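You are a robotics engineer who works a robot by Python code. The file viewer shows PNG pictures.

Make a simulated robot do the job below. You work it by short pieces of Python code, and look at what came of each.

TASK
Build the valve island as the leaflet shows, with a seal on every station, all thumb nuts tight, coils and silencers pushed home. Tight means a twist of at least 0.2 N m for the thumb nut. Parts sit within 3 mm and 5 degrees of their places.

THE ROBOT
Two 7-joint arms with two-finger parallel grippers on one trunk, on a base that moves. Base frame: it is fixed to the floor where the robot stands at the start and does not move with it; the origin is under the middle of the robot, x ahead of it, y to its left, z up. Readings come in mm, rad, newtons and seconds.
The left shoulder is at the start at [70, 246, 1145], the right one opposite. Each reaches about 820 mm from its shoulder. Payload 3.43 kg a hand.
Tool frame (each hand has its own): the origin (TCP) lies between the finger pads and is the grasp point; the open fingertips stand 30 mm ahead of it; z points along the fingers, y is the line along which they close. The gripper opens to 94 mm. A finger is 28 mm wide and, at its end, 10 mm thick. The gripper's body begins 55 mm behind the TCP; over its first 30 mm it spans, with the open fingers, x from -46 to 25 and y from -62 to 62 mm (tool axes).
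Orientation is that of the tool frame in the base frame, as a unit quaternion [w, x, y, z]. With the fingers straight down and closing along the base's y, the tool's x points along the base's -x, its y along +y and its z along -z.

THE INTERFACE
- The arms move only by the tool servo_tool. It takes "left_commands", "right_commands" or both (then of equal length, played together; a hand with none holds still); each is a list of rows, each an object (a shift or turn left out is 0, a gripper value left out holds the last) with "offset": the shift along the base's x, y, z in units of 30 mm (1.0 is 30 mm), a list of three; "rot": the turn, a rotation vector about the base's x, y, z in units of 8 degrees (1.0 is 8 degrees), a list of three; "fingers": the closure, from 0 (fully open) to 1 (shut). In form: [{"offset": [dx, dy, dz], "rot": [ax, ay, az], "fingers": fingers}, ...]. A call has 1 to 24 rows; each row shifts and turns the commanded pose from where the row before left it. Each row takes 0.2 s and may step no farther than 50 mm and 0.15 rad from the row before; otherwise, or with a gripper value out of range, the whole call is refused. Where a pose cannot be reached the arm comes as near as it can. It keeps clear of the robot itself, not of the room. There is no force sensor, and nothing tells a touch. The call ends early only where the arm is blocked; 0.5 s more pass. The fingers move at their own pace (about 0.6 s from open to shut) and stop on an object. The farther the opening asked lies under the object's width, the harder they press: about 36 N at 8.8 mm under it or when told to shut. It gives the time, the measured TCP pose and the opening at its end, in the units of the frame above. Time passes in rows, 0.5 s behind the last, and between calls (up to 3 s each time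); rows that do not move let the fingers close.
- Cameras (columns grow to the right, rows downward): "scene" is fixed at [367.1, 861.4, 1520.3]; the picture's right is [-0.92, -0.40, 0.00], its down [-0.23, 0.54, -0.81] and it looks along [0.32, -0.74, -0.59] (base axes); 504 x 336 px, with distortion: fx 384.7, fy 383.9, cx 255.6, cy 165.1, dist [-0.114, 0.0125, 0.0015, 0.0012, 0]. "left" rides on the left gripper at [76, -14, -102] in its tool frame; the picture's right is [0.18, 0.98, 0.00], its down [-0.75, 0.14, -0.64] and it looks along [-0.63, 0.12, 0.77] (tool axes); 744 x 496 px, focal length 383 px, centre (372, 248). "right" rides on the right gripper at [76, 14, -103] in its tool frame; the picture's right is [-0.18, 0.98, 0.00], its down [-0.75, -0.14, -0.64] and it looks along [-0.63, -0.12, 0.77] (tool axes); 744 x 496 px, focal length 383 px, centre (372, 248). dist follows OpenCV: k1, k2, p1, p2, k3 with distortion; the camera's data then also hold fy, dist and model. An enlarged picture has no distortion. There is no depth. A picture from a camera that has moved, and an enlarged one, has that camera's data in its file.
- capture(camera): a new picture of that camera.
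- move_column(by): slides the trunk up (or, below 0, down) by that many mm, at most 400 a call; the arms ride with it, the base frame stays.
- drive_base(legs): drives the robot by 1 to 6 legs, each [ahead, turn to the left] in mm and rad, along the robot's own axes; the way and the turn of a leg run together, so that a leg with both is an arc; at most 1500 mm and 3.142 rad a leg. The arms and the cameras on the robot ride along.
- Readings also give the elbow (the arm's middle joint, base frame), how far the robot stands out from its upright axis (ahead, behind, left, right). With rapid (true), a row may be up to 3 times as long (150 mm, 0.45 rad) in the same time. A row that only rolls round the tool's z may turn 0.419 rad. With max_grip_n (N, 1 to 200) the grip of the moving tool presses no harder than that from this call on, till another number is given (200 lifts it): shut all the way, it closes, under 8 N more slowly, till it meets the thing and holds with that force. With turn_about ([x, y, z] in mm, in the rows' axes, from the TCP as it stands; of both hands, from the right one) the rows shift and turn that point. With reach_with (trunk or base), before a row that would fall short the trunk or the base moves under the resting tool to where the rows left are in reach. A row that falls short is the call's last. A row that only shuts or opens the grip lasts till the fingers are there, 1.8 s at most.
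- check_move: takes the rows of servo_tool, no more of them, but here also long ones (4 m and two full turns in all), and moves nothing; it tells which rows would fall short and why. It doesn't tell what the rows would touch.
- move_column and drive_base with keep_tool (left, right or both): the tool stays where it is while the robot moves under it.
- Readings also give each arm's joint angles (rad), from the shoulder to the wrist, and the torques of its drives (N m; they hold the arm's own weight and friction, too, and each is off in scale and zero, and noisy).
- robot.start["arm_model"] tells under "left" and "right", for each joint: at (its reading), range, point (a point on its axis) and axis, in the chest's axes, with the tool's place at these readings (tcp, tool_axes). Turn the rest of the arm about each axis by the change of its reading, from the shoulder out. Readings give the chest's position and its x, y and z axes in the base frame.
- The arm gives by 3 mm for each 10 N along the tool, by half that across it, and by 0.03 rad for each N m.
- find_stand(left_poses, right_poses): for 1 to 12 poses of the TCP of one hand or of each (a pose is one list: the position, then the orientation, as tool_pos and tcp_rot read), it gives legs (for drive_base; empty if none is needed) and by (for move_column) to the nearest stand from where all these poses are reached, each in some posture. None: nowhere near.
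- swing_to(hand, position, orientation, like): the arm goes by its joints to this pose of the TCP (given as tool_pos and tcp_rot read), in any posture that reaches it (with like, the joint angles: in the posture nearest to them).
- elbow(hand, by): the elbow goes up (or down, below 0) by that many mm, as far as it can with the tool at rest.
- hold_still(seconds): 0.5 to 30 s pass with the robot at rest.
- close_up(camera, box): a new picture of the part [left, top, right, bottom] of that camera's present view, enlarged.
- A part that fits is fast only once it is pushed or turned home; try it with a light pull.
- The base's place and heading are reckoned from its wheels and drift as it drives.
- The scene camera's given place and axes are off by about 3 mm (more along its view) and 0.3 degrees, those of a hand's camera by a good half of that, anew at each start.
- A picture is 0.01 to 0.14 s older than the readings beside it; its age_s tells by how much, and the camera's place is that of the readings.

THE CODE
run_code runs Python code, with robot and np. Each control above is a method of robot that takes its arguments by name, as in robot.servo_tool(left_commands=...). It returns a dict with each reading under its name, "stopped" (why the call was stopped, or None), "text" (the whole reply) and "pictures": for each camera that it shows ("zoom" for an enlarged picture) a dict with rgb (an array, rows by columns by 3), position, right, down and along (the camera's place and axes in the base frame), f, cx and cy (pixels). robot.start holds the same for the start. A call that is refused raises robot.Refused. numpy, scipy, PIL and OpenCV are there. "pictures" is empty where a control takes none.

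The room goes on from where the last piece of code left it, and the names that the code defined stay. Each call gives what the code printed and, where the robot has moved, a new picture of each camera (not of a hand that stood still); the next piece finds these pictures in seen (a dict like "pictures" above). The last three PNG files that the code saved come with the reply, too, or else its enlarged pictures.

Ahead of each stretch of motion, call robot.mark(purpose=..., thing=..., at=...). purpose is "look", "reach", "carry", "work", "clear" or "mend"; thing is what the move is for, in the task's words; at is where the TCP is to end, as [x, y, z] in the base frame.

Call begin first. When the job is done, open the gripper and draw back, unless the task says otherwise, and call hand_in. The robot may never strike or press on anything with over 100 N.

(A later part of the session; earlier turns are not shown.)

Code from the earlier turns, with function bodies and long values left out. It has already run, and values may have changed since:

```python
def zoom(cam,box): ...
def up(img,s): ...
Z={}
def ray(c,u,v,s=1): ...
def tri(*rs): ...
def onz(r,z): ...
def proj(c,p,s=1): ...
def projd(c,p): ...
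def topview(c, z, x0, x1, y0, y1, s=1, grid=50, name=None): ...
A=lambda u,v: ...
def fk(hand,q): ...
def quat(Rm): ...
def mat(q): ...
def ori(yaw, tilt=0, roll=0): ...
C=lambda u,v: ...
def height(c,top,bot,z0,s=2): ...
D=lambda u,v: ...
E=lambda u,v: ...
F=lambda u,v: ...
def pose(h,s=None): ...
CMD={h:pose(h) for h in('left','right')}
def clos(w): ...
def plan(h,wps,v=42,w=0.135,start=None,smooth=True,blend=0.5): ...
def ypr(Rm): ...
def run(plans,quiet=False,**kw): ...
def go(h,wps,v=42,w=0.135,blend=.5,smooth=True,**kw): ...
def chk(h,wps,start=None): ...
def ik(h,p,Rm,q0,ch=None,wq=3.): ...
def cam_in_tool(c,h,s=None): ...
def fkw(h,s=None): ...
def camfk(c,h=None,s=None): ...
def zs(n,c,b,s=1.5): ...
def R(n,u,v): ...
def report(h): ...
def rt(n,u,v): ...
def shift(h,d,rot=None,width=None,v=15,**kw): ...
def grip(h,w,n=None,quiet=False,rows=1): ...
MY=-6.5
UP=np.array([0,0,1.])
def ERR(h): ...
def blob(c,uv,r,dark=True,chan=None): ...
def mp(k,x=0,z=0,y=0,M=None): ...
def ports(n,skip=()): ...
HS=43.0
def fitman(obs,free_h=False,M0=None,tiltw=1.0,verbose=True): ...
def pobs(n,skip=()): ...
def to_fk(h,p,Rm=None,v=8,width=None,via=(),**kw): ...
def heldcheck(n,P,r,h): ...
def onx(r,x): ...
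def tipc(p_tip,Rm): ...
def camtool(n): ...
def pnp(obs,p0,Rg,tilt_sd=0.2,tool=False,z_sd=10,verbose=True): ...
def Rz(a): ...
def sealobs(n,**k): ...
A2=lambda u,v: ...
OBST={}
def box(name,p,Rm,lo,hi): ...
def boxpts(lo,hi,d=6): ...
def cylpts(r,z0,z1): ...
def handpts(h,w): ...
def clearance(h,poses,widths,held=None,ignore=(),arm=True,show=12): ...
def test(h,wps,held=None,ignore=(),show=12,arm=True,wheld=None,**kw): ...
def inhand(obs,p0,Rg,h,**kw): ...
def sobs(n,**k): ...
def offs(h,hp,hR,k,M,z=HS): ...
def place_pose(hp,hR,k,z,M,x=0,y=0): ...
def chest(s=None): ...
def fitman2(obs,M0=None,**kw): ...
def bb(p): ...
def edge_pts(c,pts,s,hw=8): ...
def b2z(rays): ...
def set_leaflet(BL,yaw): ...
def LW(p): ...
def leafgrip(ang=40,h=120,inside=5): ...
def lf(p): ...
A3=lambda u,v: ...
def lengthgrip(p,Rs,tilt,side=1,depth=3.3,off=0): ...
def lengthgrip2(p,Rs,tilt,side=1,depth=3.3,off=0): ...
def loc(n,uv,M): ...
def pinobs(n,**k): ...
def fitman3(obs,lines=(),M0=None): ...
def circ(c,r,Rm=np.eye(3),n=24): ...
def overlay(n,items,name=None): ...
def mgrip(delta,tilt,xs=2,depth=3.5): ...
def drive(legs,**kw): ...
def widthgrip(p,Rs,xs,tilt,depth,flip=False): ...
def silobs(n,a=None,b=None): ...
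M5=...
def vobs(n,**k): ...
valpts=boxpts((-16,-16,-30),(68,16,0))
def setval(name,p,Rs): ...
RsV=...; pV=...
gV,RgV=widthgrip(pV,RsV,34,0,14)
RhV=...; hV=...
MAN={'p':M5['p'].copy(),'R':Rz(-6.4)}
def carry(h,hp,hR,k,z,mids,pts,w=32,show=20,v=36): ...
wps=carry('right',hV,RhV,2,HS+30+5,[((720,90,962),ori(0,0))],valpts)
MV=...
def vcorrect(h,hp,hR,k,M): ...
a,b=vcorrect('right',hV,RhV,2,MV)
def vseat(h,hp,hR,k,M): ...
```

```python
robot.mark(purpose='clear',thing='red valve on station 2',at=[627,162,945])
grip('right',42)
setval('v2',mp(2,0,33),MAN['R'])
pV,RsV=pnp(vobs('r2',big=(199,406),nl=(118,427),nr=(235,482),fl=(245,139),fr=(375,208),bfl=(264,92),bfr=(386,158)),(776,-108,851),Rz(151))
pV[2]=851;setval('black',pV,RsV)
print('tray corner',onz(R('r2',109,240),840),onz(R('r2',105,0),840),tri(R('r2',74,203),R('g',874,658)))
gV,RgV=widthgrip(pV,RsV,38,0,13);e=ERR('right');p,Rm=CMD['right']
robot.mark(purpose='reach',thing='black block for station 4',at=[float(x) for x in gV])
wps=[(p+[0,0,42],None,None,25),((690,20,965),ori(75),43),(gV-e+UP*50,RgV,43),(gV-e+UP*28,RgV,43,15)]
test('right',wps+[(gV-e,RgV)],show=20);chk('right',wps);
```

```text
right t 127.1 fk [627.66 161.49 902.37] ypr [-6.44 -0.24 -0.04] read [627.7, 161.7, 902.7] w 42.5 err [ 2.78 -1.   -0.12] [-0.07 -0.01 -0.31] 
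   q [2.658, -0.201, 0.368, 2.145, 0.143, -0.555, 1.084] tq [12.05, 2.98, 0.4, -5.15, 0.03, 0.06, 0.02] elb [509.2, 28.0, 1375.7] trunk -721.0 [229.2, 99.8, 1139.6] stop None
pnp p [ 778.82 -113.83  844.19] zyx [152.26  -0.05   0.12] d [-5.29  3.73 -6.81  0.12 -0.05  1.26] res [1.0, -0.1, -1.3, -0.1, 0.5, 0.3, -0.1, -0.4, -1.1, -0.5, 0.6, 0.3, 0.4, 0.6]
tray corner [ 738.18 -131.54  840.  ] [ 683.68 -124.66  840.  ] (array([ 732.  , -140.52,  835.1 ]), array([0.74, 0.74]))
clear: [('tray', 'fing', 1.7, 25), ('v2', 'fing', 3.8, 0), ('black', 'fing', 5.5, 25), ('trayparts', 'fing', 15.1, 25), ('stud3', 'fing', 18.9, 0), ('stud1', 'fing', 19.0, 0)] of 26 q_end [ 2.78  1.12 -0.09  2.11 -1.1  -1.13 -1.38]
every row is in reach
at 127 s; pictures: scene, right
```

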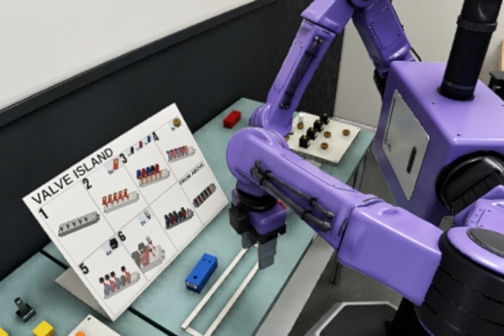

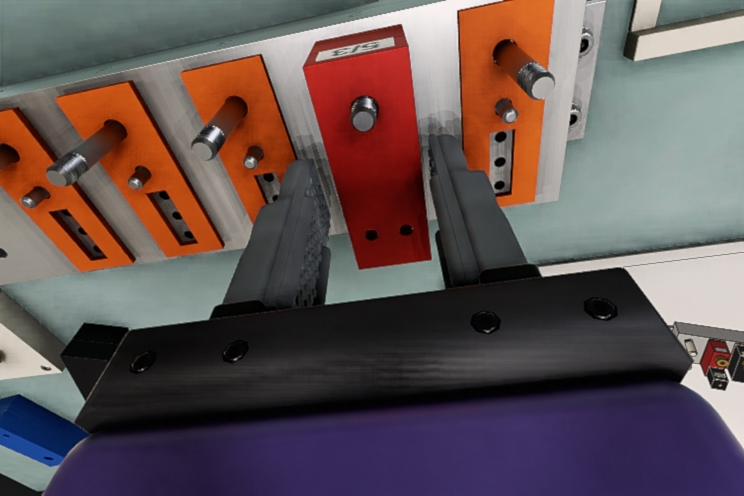

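```python
go('right',wps)
zs('K1','right',[240,0,620,300])
g=Z['K1']['rgb'].astype(float);up((255*np.clip(g/160,0,1)**.55).astype(np.uint8),1.5).save('zK1.png')
```

```text
right t 133.0 fk [744.55 -94.93 894.89] ypr [152.21   0.35   0.17] read [745.1, -96.5, 896.1] w 42.5 err [ 2.15  0.22 -1.26] [ 0.01  0.39 -0.05] 
   q [2.885, 1.086, -0.12, 2.128, -1.007, -1.18, -1.4] tq [9.85, -9.39, 7.09, -2.76, -0.09, 0.19, 0.0] elb [552.1, -305.6, 1260.2] trunk -721.0 [229.4, 99.8, 1139.3] stop None
at 133 s; pictures: scene, right, zK1.png
```

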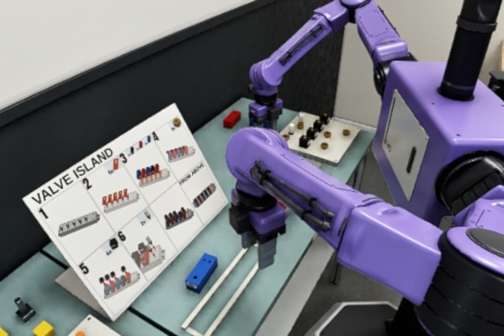

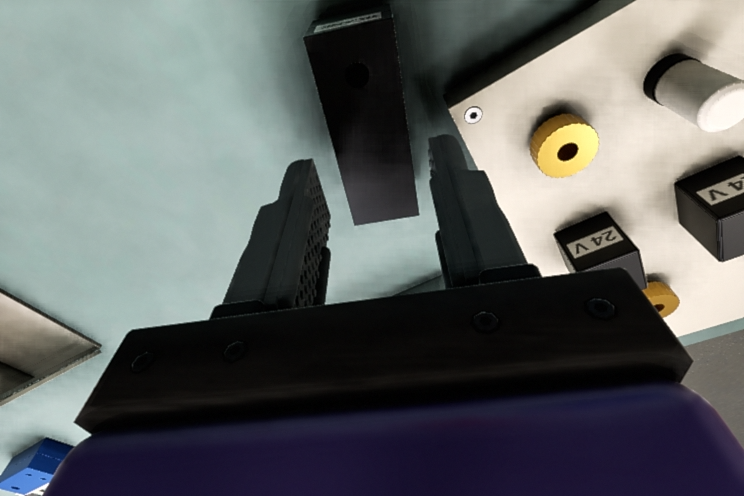

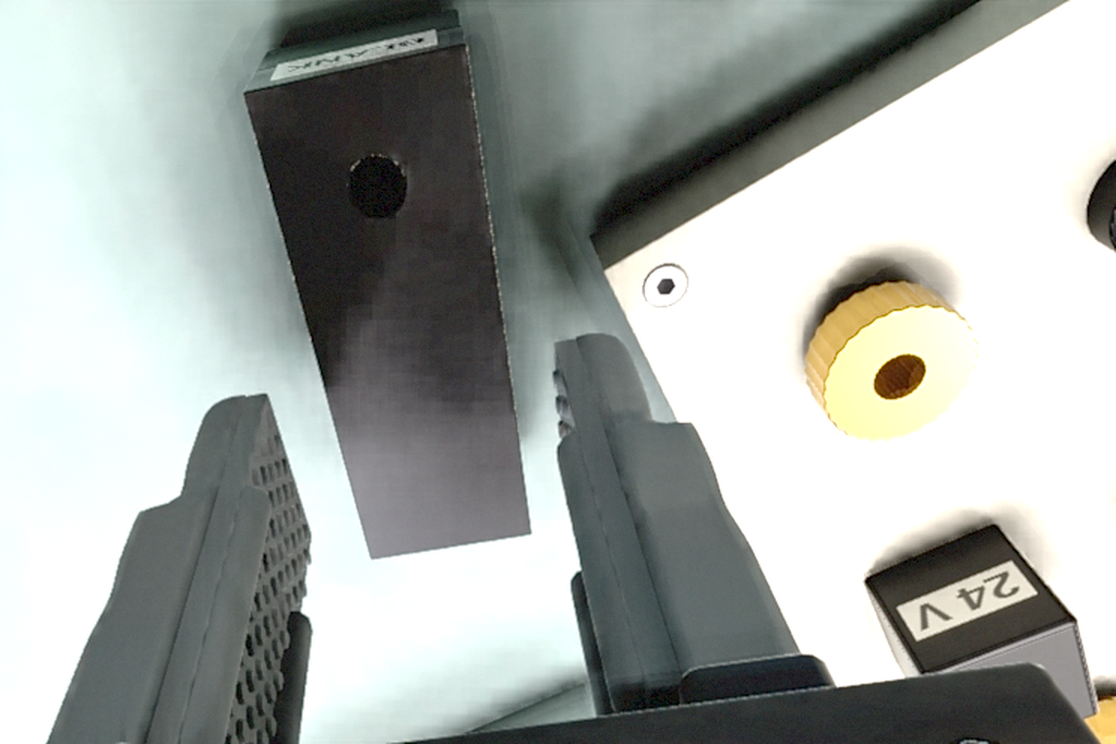

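```python
pV,RsV=pnp(vobs('K1',big=(377,186),nr=(244,93),nl=(466,42),fr=(371,559),fl=(531,533),bnl=(458,9),bnr=(267,51)),pV,RsV)
zt=pV[2]-30
ht=height(camfk(Z['K1']),(603,271),(589,237),zt,1.5);tc=onz(R('K1',603,271),zt+ht);print('tray h',ht,tc,RsV.T@(tc-pV))
gV,RgV=widthgrip(pV,RsV,38,0,11);print(gV)
to_fk('right',gV,RgV,v=12)
grip('right',0,200)
del OBST['black']
robot.mark(purpose='carry',thing='black block to station 4',at=[622,58,903])
p=CMD['right'][0]
go('right',[(p+[0,1,12],None,None,8),(p+[-5,15,70],None,None,28)])
zs('K2','right',[240,0,500,280])
def bright(n,m=160,g_=.55):
    g=Z[n]['rgb'].astype(float);up((255*np.clip(g/m,0,1)**g_).astype(np.uint8),1.5).save(f'z{n}.png')
bright('K2')
```

```text
pnp p [ 776.16 -111.08  848.24] zyx [152.39  -0.06   0.04] d [ 3.62 -1.2  -2.76 -0.08 -0.01  0.13] res [0.2, 0.3, -0.9, -1.2, 0.1, 1.1, -0.2, -0.7, 0.9, 0.3, -0.2, -0.1, 0.4, 0.3]
tray h 17.13209997266324 [ 738.58 -130.18  835.37] [ 24.44  34.33 -12.92]
[742.49 -93.47 867.27]
right t 134.2 fk [744.19 -95.23 868.43] ypr [152.1   -0.12  -0.15] read [743.6, -94.7, 869.2] w 42.5 err [ 3.85 -1.54 -0.1 ] [ 0.09  0.22 -0.34] 
   q [2.786, 1.105, -0.093, 2.117, -1.1, -1.11, -1.384] tq [10.25, -9.16, 7.07, -2.32, -0.12, 0.22, 0.0] elb [564.0, -306.6, 1247.2] trunk -721.0 [229.4, 99.8, 1139.3] stop None
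right t 134.9 fk [742.97 -94.93 868.46] ypr [152.11  -0.02  -0.22] read [743.0, -95.6, 868.6] w 31.4 err [ 2.62 -1.24 -0.08] [ 0.2   0.27 -0.34] 
   q [2.791, 1.105, -0.098, 2.121, -1.1, -1.108, -1.384] tq [10.49, -9.2, 6.61, -1.83, 0.01, 0.08, 0.0] elb [562.0, -305.5, 1248.5] trunk -721.0 [229.4, 99.8, 1139.3] stop None
right t 136.5 fk [737.75 -80.58 941.2 ] ypr [152.1   -0.01  -0.2 ] read [736.9, -81.0, 939.6] w 31.4 err [ 2.41 -1.89  2.67] [ 0.18  0.29 -0.34] 
   q [2.96, 0.829, -0.152, 2.175, -0.778, -1.059, -1.518] tq [10.58, -9.14, 6.07, -4.8, 0.02, 0.18, -0.07] elb [537.1, -267.4, 1327.0] trunk -721.0 [229.6, 100.2, 1141.5] stop None
at 136 s; pictures: scene, right, zK2.png
```

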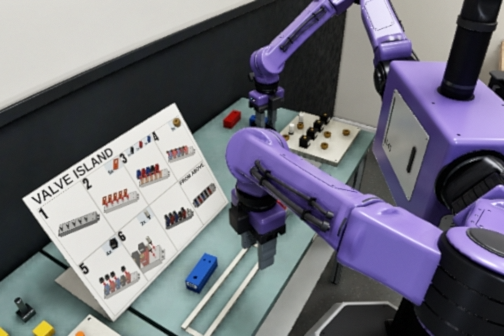

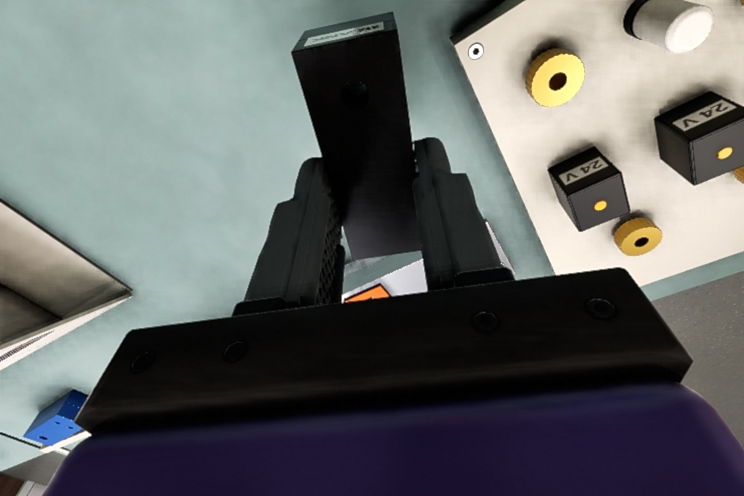

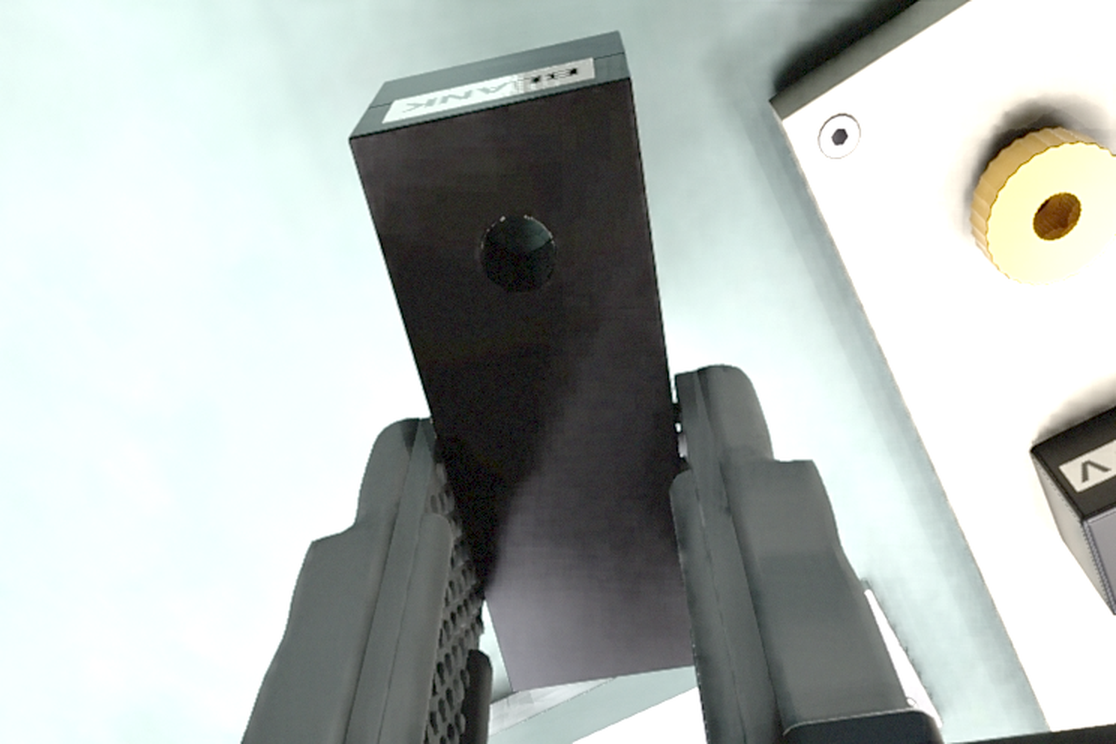

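```python
hV,RhV=pnp(vobs('K2',big=(517.5,254),nr=(348,139),nl=(631,78),fr=(511,692),bnl=(620,31),bnr=(386,82)),RgV.T@(pV-gV),RgV.T@RsV,tool=True,tilt_sd=0.3)
wps=carry('right',hV,RhV,4,HS+30+5,[((690,0,965),ori(70,0))],valpts)
go('right',wps,v=36)
zs('K3','right',[180,0,540,240]);zs('K4','right',[20,0,330,230]);
```

```text
pnp p [36.96 -0.2  19.67] zyx [ 179.88    0.12 -179.76] d [ 1.04 -0.2  -0.63  0.2  -0.07  0.12] res [0.6, 0.9, -0.5, -1.1, 0.3, -0.1, 0.3, -0.9, 0.6, 0.4, -1.2, 0.7]
[619.84  59.21 949.08] [-6.52 -0.12 -0.24]
clear: [('stud4', 'held', 4.1, 22)] of 23 q_end [ 2.92  0.02  0.2   2.43  0.03 -0.59  0.97]
every row is in reach
right t 141.6 fk [620.92  61.   947.25] ypr [-6.57  0.26 -0.14] read [620.7, 61.0, 946.6] w 31.4 err [ 3.49 -0.1   0.83] [ 0.05 -0.39 -0.05] 
   q [2.918, 0.002, 0.199, 2.428, 0.04, -0.574, 0.963] tq [10.85, 0.66, 0.58, -5.1, 0.02, 0.14, -0.06] elb [475.8, -55.2, 1417.7] trunk -721.0 [229.4, 100.3, 1141.3] stop None
at 142 s; pictures: scene, right, zK3.png, zK4.png
```

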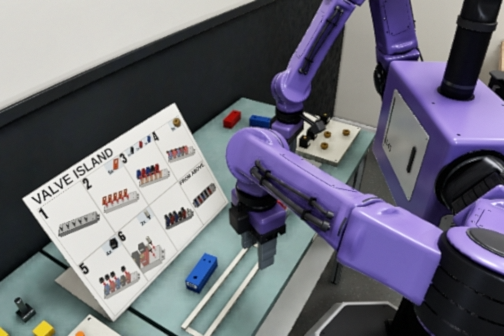

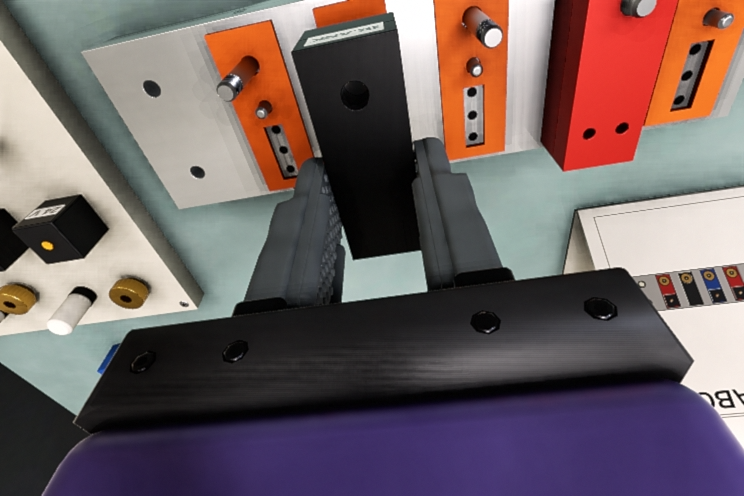

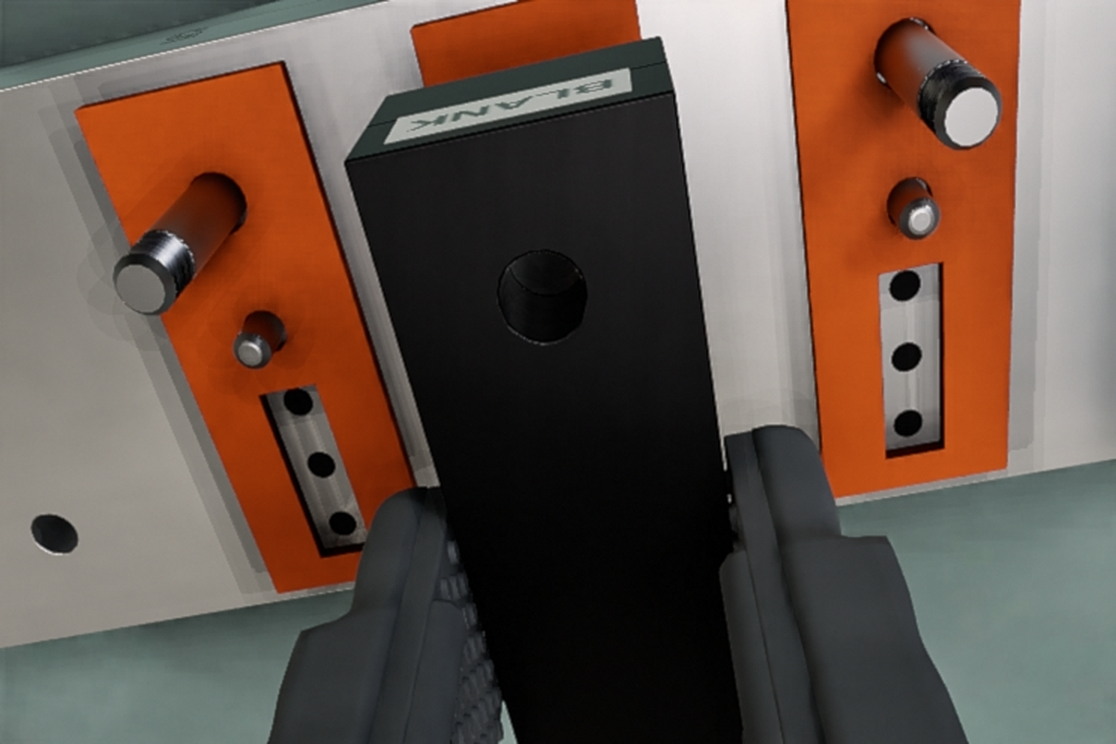

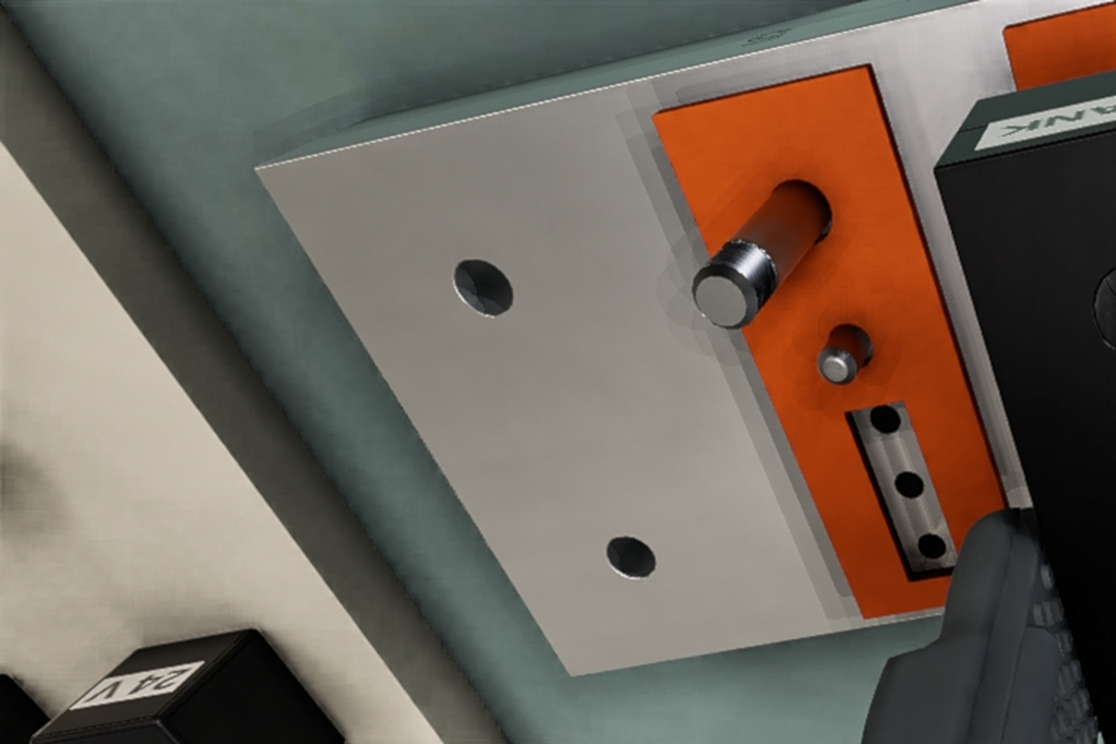

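```python
hV,RhV=pnp(vobs('K3',big=(542.5,297.5),nr=(344,163),nl=(674,91),bnl=(661,36),bnr=(387,96))+vobs('K2',fr=(511,692)),hV,RhV,tool=True,tilt_sd=0.3)
MV=fitman3([o for o in pobs('K3',(1,2,4)) if o[1][:2]!=(5,34)]+sobs('K3',s3=(971.5,117),s5=(139.5,288))+silobs('K4',(483.5,288.5),(631.5,557.5)))
def vinsert(h,hp,hR,k,M):
    a,b=vcorrect(h,hp,hR,k,M)
    if np.hypot(*a[:2])>1.2: print('off');return False
    z0=ERR(h)[2];tgt,Rt=place_pose(hp,hR,k,HS+30-5,M);to_fk(h,tgt,None,v=3);a,b=offs(h,hp,hR,k,M,HS+30)
    if ERR(h)[2]-z0>2.0: print('resists');return False
    vseat(h,hp,hR,k,M);return True
ok=vinsert('right',hV,RhV,4,MV)
zs('K5','right',[180,0,540,240]);
```

```text
pnp p [36.93 -0.21 19.57] zyx [ 179.82    0.02 -179.81] d [ 0.03 -0.01  0.09 -0.05  0.1   0.05] res [-0.1, 0.4, -0.9, -1.2, 0.5, 0.3, 0.6, 0.5, -0.6, 0.7, 0.7, -0.8]
fit [-0.18  0.38  1.75  0.08  0.03  0.17] res [0.3, 0.7, 0.4, 0.6, 0.4, -1.0, -0.1, -0.0, -1.7, -0.5, 1.6, 0.6, -0.2, -1.3, -1.0, 0.4] sd [0.17 0.06 0.39 0.1  0.07 0.05]
offset [0.75 1.69 1.46] zyx [-0.16 -0.32 -0.03]
right t 142.5 fk [619.84  58.93 945.71] ypr [-6.63 -0.14 -0.48] read [618.9, 59.6, 944.8] w 31.4 err [ 3.21 -0.65 -0.03] [-0.31 -0.27 -0.27] 
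   q [2.913, 0.003, 0.195, 2.429, 0.04, -0.578, 0.962] tq [10.92, 0.2, 0.56, -5.11, -0.07, 0.19, -0.05] elb [477.1, -54.9, 1417.5] trunk -721.0 [229.5, 100.3, 1141.3] stop None
offset [-0.25 -0.56  0.19] zyx [-0.22  0.08 -0.37]
right t 143.4 fk [619.89  58.95 941.01] ypr [-6.57 -0.16 -0.51] read [619.9, 59.3, 941.2] w 31.4 err [ 2.99 -1.19  0.4 ] [-0.33 -0.26 -0.2 ] 
   q [2.896, -0.002, 0.194, 2.428, 0.035, -0.559, 0.956] tq [10.09, 0.25, 0.46, -5.42, -0.05, 0.18, -0.06] elb [481.3, -54.7, 1416.3] trunk -721.0 [229.6, 100.3, 1141.3] stop None
offset [-0.2  -0.59 -4.5 ] zyx [-0.16  0.1  -0.4 ]
right t 145.1 fk [620.59  59.13 905.75] ypr [-6.69 -0.1  -0.42] read [620.4, 60.4, 905.3] w 31.4 err [ 3.49 -1.6   0.37] [-0.25 -0.32 -0.32] 
   q [2.765, -0.037, 0.183, 2.414, -0.002, -0.415, 0.92] tq [11.13, 0.49, 0.54, -4.11, -0.08, 0.18, -0.07] elb [508.4, -29.3, 1401.5] trunk -721.0 [229.5, 100.3, 1141.3] stop None
offset [ 0.53 -0.28  0.2 ] zyx [-0.28  0.04 -0.31]
at 145 s; pictures: scene, right, zK5.png
```

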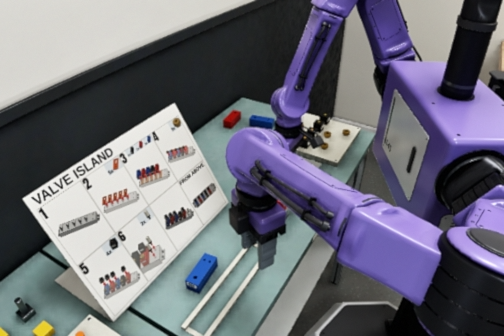

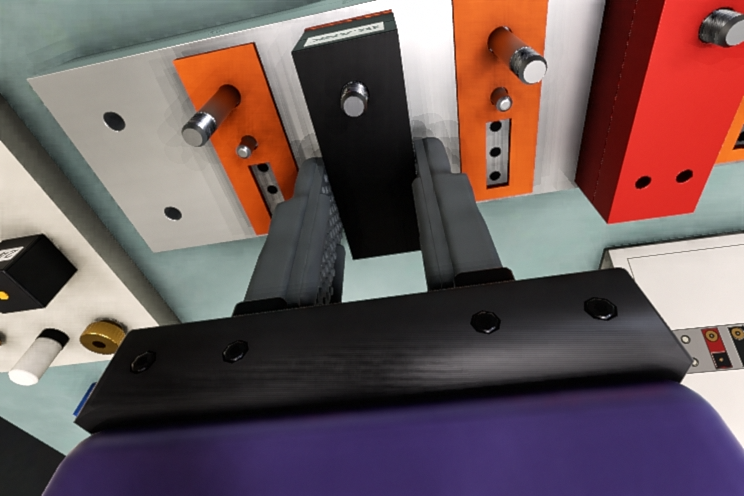

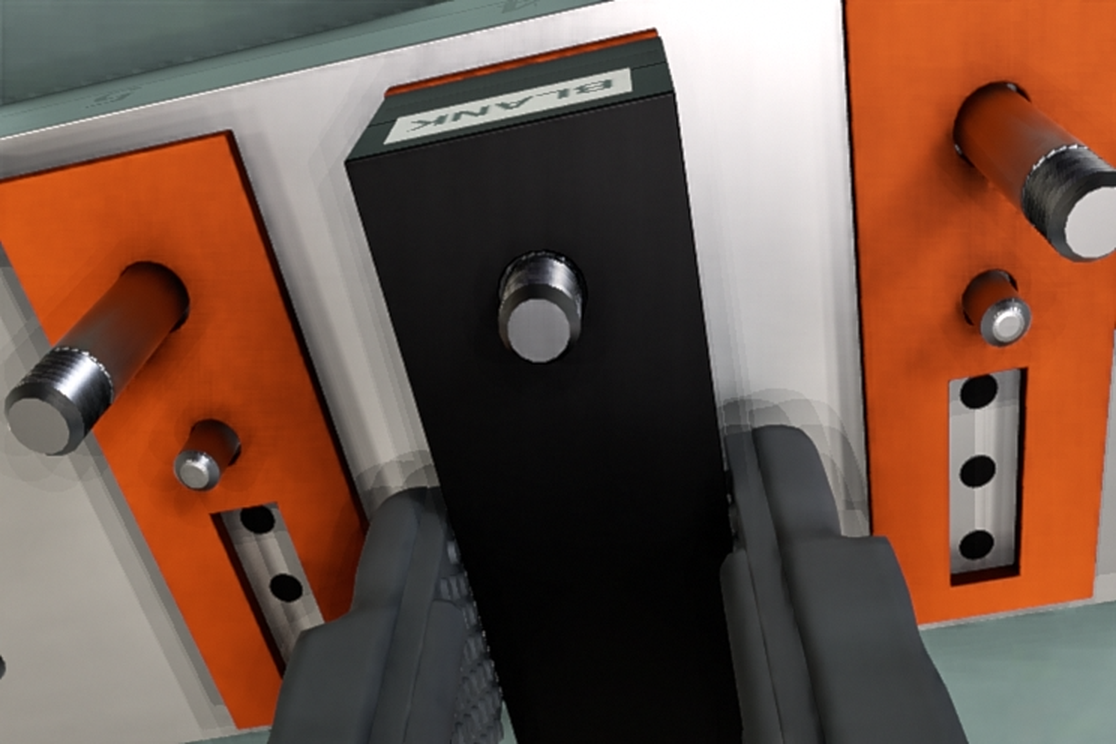

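```python
robot.mark(purpose='clear',thing='black block on station 4',at=[620,59,948])
grip('right',42)
setval('v4',mp(4,0,33),MAN['R'])
pV,RsV=pnp(vobs('r3',big=(349,337),hl=(252,175),hr=(307,173),fl=(191,112),fr=(318,108),nl=(313,387),bfr=(361,54),bfl=(240,58)),(845,-244,849),Rz(180),z_sd=0.3)
setval('blue2',pV,RsV)
box('tray',(611,-236,0),Rz(MY),(-116,-121,820),(116,121,838))
gV,RgV=widthgrip(pV,RsV,36,0,14);e=ERR('right');p,Rm=CMD['right']
robot.mark(purpose='reach',thing='blue valve for station 3',at=[float(x) for x in gV])
wps=[(p+[0,0,42],None,None,25),((730,-70,965),ori(80),45),(gV-e+UP*55+[-5,15,0],ori(172),46),(gV-e+UP*28,RgV,46,15)]
test('right',wps+[(gV-e,RgV)],show=20);r=chk('right',wps)
if r['text'].startswith('every'):
    go('right',wps);zs('U1','right',[240,0,500,260])
```

```text
right t 145.6 fk [620.77  59.66 905.7 ] ypr [-6.59 -0.35  0.08] read [620.6, 60.0, 905.1] w 42.4 err [ 3.67 -1.06  0.32] [ 0.28 -0.13 -0.23] 
   q [2.763, -0.026, 0.18, 2.414, -0.003, -0.412, 0.911] tq [10.41, 0.86, 0.7, -4.27, 0.02, 0.08, -0.01] elb [511.2, -30.7, 1400.2] trunk -721.0 [229.4, 100.2, 1141.3] stop None
pnp p [ 844.74 -242.33  848.75] zyx [-175.76    0.      0.02] d [ 0.26 -1.67 -0.25  0.02  0.    4.24] res [0.5, 1.5, 0.9, 0.5, 0.8, 0.8, -2.4, -0.2, -0.5, -0.3, -0.6, 1.0, 1.5, -1.4, -0.0, -1.3]
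clear: [('v4', 'fing', 6.1, 0), ('blue2', 'fing', 7.0, 28), ('table', 'fing', 17.7, 28)] of 29 q_end [ 2.87  1.05 -0.42  1.74 -0.78 -1.   -2.62]
every row is in reach
right t 152.2 fk [ 807.78 -245.05  893.43] ypr [-175.86    0.44   -0.02] read [807.4, -245.5, 892.2] w 45.7 err [ 2.6  -1.12  1.  ] [-0.02  0.44 -0.09] 
   q [2.902, 0.944, -0.461, 1.756, -0.649, -1.005, -2.676] tq [10.05, -13.51, 5.86, -5.05, -0.09, 0.09, 0.02] elb [549.5, -292.4, 1290.1] trunk -721.0 [229.8, 99.9, 1141.5] stop None
at 152 s; pictures: scene, right, zU1.png
```

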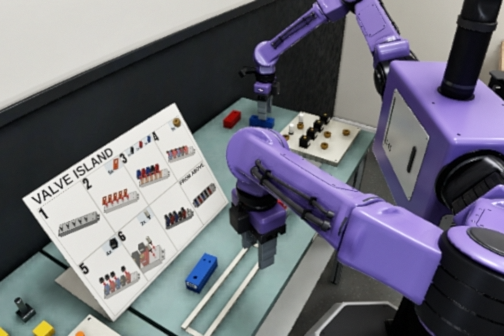

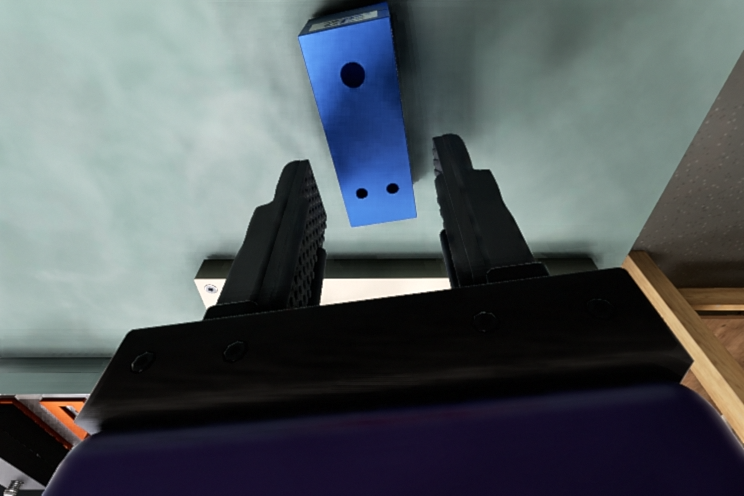

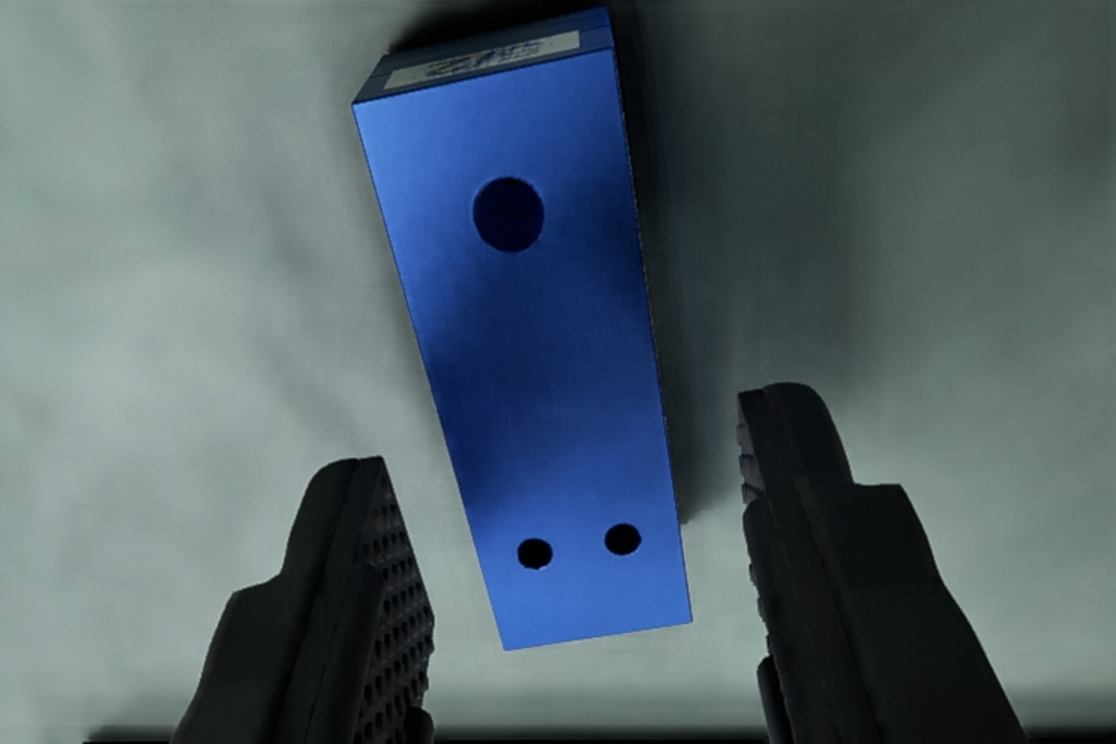

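```python
pV,RsV=pnp(vobs('U1',big=(508.5,214.5),hr=(535,554),hl=(623,539),nr=(352,104),nl=(613,47),fr=(504,651),fl=(692,622),bnl=(606,7),bnr=(386,56)),pV,RsV)
gV,RgV=widthgrip(pV,RsV,36,0,14)
to_fk('right',gV,RgV,v=12)
grip('right',0,200)
del OBST['blue2']
robot.mark(purpose='carry',thing='blue valve to station 3',at=[625,110,902])
p=CMD['right'][0]
go('right',[(p+[0,0,12],None,None,8),(p+[0,30,75],None,None,30)])
zs('U2','right',[240,0,500,280]);
```

```text
pnp p [ 843.99 -240.64  849.58] zyx [-175.8    -0.19    0.23] d [ 0.63 -1.75  0.84  0.21 -0.2  -0.03] res [1.2, 0.9, -0.2, -1.3, -0.4, -0.4, -0.5, -0.4, 0.7, 0.2, 0.1, -0.4, 0.7, 0.5, 0.8, 0.3, -2.4, 0.4]
right t 153.5 fk [ 807.82 -242.92  865.79] ypr [-175.92   -0.07   -0.13] read [807.8, -243.5, 865.5] w 45.7 err [ 2.34 -0.77  1.1 ] [ 0.12  0.37 -0.22] 
   q [2.824, 0.983, -0.429, 1.745, -0.71, -0.934, -2.669] tq [10.59, -12.16, 5.55, -4.69, -0.1, 0.2, -0.08] elb [558.0, -292.9, 1274.4] trunk -721.0 [229.9, 100.3, 1141.5] stop None
right t 154.1 fk [ 808.64 -243.71  865.99] ypr [-176.04   -0.17   -0.1 ] read [808.1, -243.9, 865.2] w 31.9 err [ 3.16 -1.56  1.29] [ 0.1   0.27 -0.33] 
   q [2.824, 0.984, -0.429, 1.742, -0.71, -0.934, -2.669] tq [10.37, -12.45, 5.78, -4.52, -0.09, 0.34, -0.02] elb [558.6, -297.0, 1276.6] trunk -721.0 [229.8, 100.3, 1141.5] stop None
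right t 155.7 fk [ 808.2  -212.67  940.97] ypr [-176.12   -0.13   -0.16] read [808.5, -212.0, 940.9] w 31.9 err [ 2.71 -0.52  1.28] [ 0.16  0.32 -0.42] 
   q [2.958, 0.817, -0.426, 1.822, -0.534, -1.059, -2.63] tq [10.68, -12.17, 5.95, -5.79, 0.01, 0.11, -0.08] elb [537.6, -272.7, 1323.9] trunk -721.0 [229.6, 99.8, 1139.6] stop None
at 156 s; pictures: scene, right, zU2.png
```

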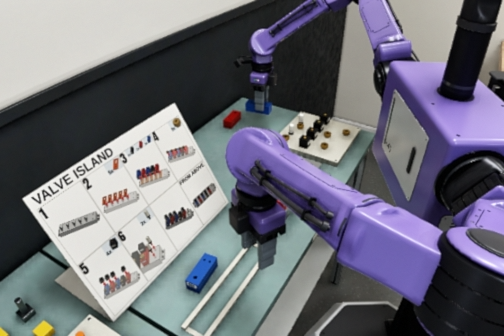

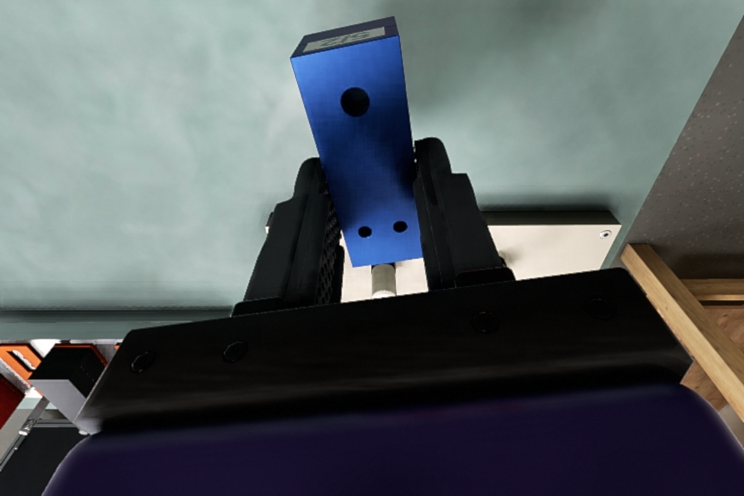

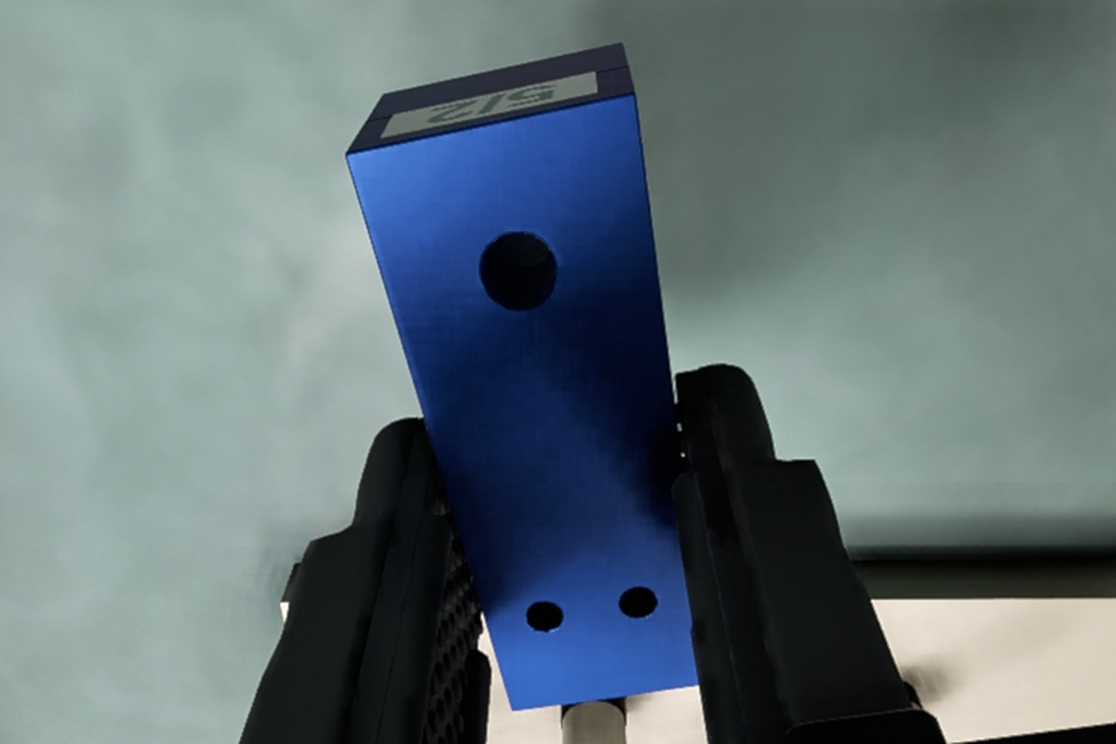

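```python
hV,RhV=pnp(vobs('U2',big=(518,271),hr=(545,616.5),hl=(638,602.5),nr=(346,154),nl=(635,93),fr=(511,711),bnl=(622,42),bnr=(383,94)),RgV.T@(pV-gV),RgV.T@RsV,tool=True,tilt_sd=0.3)
wps=carry('right',hV,RhV,3,HS+30+6,[((720,-40,965),ori(85,0))],valpts)
go('right',wps,v=36)
zs('U3','right',[160,0,580,280]);zs('U4','right',[0,0,300,230]);zs('U5','right',[480,0,744,200]);
```

```text
pnp p [36.31 -0.09 15.56] zyx [ 179.92    0.16 -179.87] d [-0.3  -0.09  0.56 -0.1   0.03  0.08] res [1.0, 1.1, -0.6, -1.0, -0.2, -0.9, -1.8, -0.5, 0.4, -0.5, 0.5, 0.3, 1.2, 0.8, -0.4, 0.7]
[624.98 110.82 945.95] [-6.48 -0.16 -0.13]
clear: [('stud3', 'held', 5.1, 27)] of 28 q_end [ 2.93 -0.35  0.24  2.3   0.69 -0.7   0.6 ]
every row is in reach
right t 162.3 fk [625.09 111.1  943.83] ypr [-6.75  0.09  0.05] read [625.2, 111.3, 946.2] w 31.9 err [ 2.82 -0.24 -0.85] [ 0.14 -0.27 -0.27] 
   q [2.897, -0.26, 0.26, 2.302, 0.51, -0.646, 0.723] tq [11.09, 3.45, -1.33, -5.51, 0.01, 0.15, -0.08] elb [446.2, 17.2, 1405.7] trunk -721.0 [229.2, 100.7, 1140.0] stop None
at 162 s; pictures: scene, right, zU3.png, zU4.png, zU5.png
```

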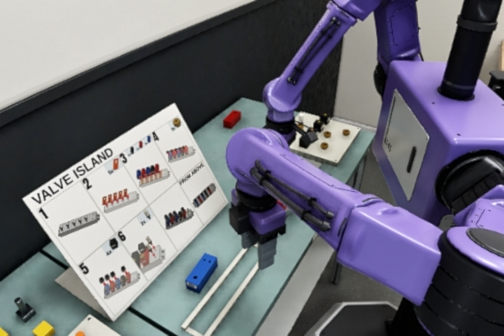

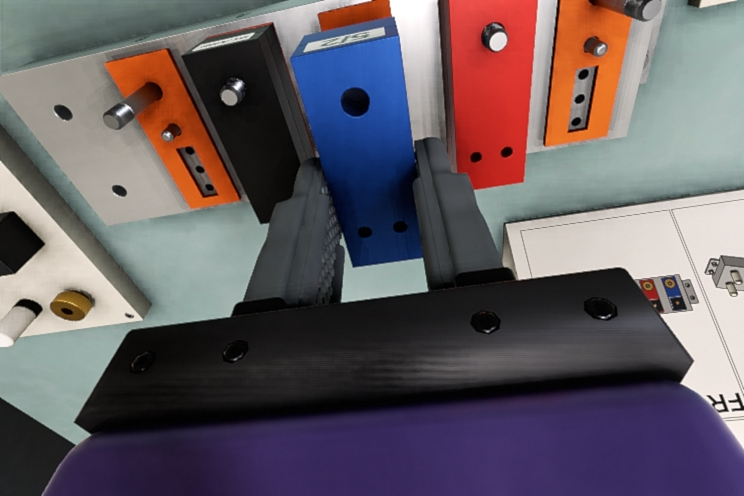

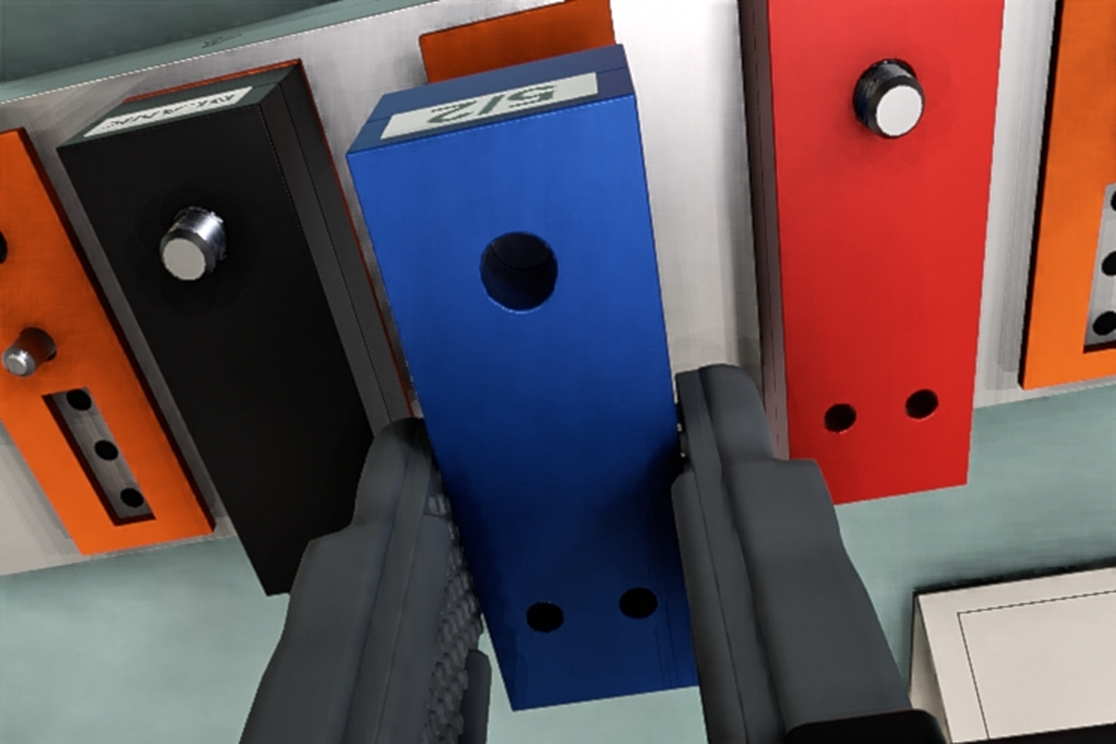

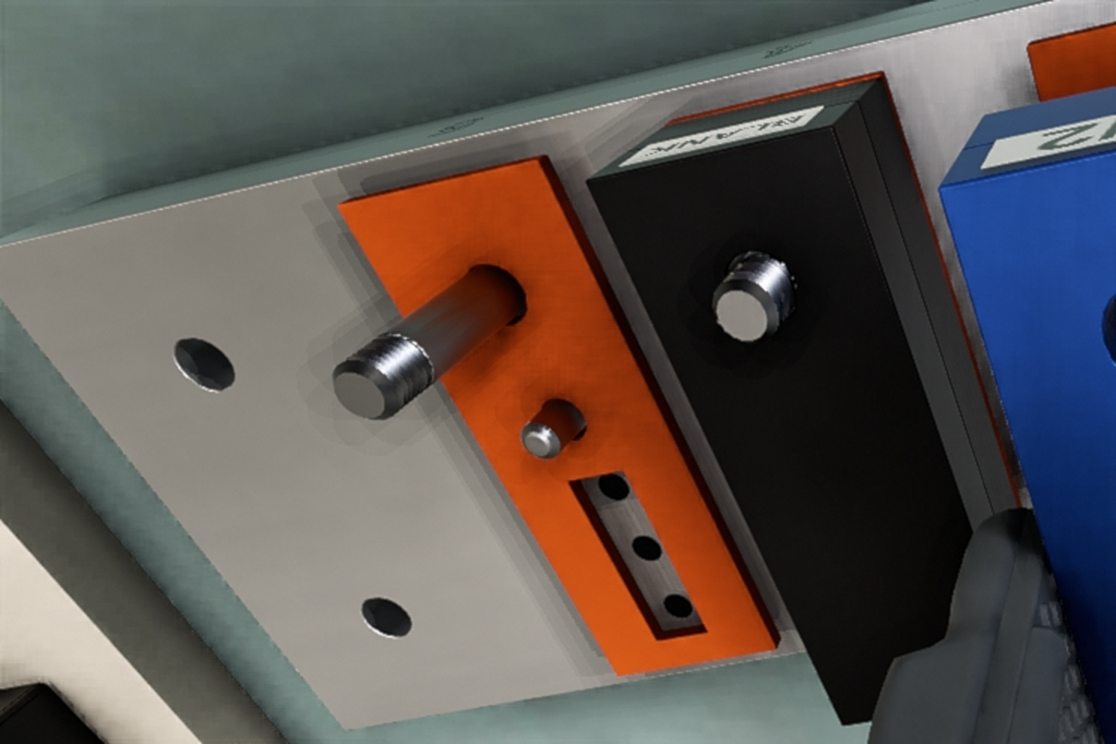

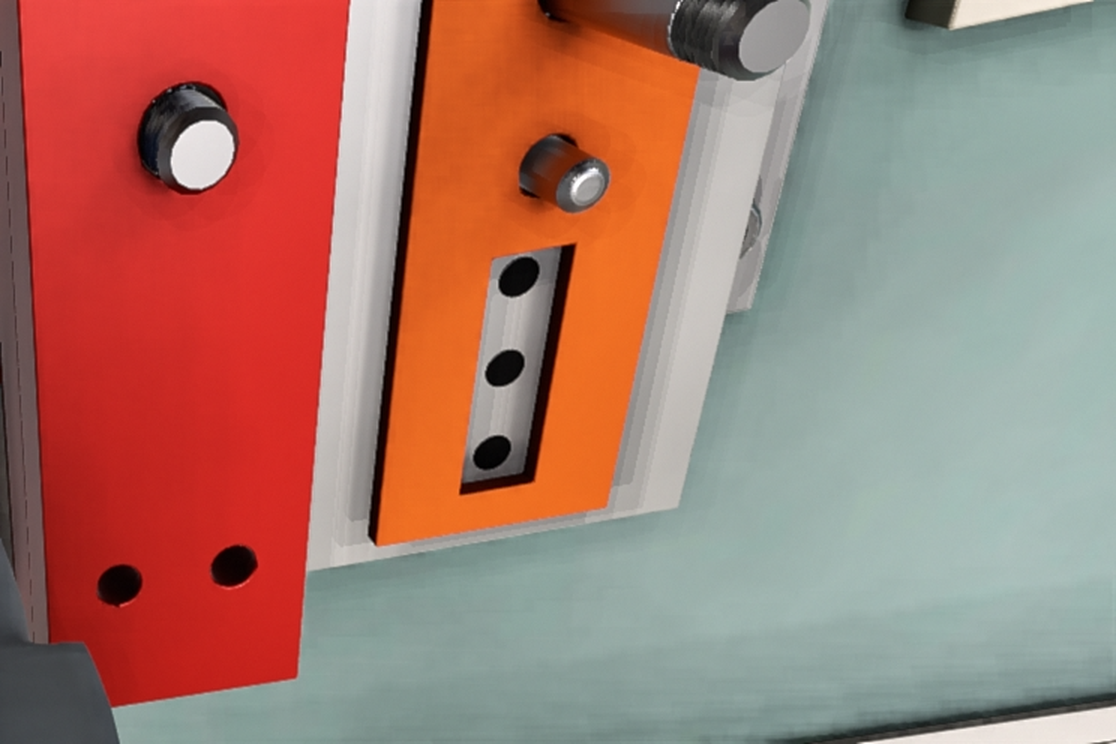

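```python
MV=fitman3(pobs('U5',(2,3,4,5))+sobs('U5',s2=(203,155),s1=(774,35))+sobs('U4',s4=(741.5,315),s5=(359,395))+silobs('U4',(204.5,365),(386.5,618)))
ok=vinsert('right',hV,RhV,3,MV)
zs('U6','right',[160,0,580,280]);
```

```text
fit [-0.12  0.42 -0.26  0.03  0.08  0.09] res [0.1, 1.2, 0.8, 0.4, 0.8, -1.0, -1.9, -1.0, -0.3, 0.1, 0.5, 0.6, 0.8, 0.0, -0.7, -0.3, -0.6, 0.0] sd [0.07 0.05 0.12 0.05 0.07 0.02]
offset [0.03 0.13 4.02] zyx [-0.36 -0.33  0.15]
right t 163.3 fk [624.59 110.78 943.  ] ypr [-6.2  -0.41 -0.28] read [623.7, 111.4, 943.0] w 31.9 err [ 2.25 -0.7   1.56] [-0.02 -0.09 -0.07] 
   q [2.878, -0.223, 0.267, 2.297, 0.433, -0.642, 0.775] tq [10.66, 2.63, -0.58, -5.31, -0.06, 0.14, -0.07] elb [455.1, 9.6, 1407.1] trunk -721.0 [229.2, 101.4, 1140.7] stop None
offset [-0.56 -0.69  3.51] zyx [ 0.2   0.16 -0.18]
right t 164.3 fk [625.39 111.66 934.82] ypr [-6.16 -0.31 -0.2 ] read [624.9, 111.2, 934.9] w 31.9 err [ 2.5  -0.27  1.78] [ 0.06 -0.19 -0.03] 
   q [2.84, -0.195, 0.274, 2.293, 0.356, -0.602, 0.82] tq [10.98, 2.53, -0.63, -5.42, -0.05, 0.19, -0.07] elb [469.3, 6.6, 1401.2] trunk -721.0 [229.4, 101.4, 1140.7] stop None
offset [ 0.18  0.27 -4.73] zyx [ 0.23  0.06 -0.09]
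right t 166.0 fk [626.46 111.93 901.02] ypr [-6.25 -0.19 -0.11] read [626.2, 111.0, 901.2] w 31.9 err [3.85 0.4  3.01] [ 0.14 -0.32 -0.13] 
   q [2.723, -0.216, 0.262, 2.278, 0.335, -0.48, 0.777] tq [9.47, 2.71, -0.33, -4.13, -0.01, 0.21, -0.06] elb [493.3, 24.6, 1385.1] trunk -721.0 [229.4, 99.9, 1140.8] stop None
offset [1.29 0.73 1.39] zyx [ 0.14 -0.05 -0.  ]
at 166 s; pictures: scene, right, zU6.png
```

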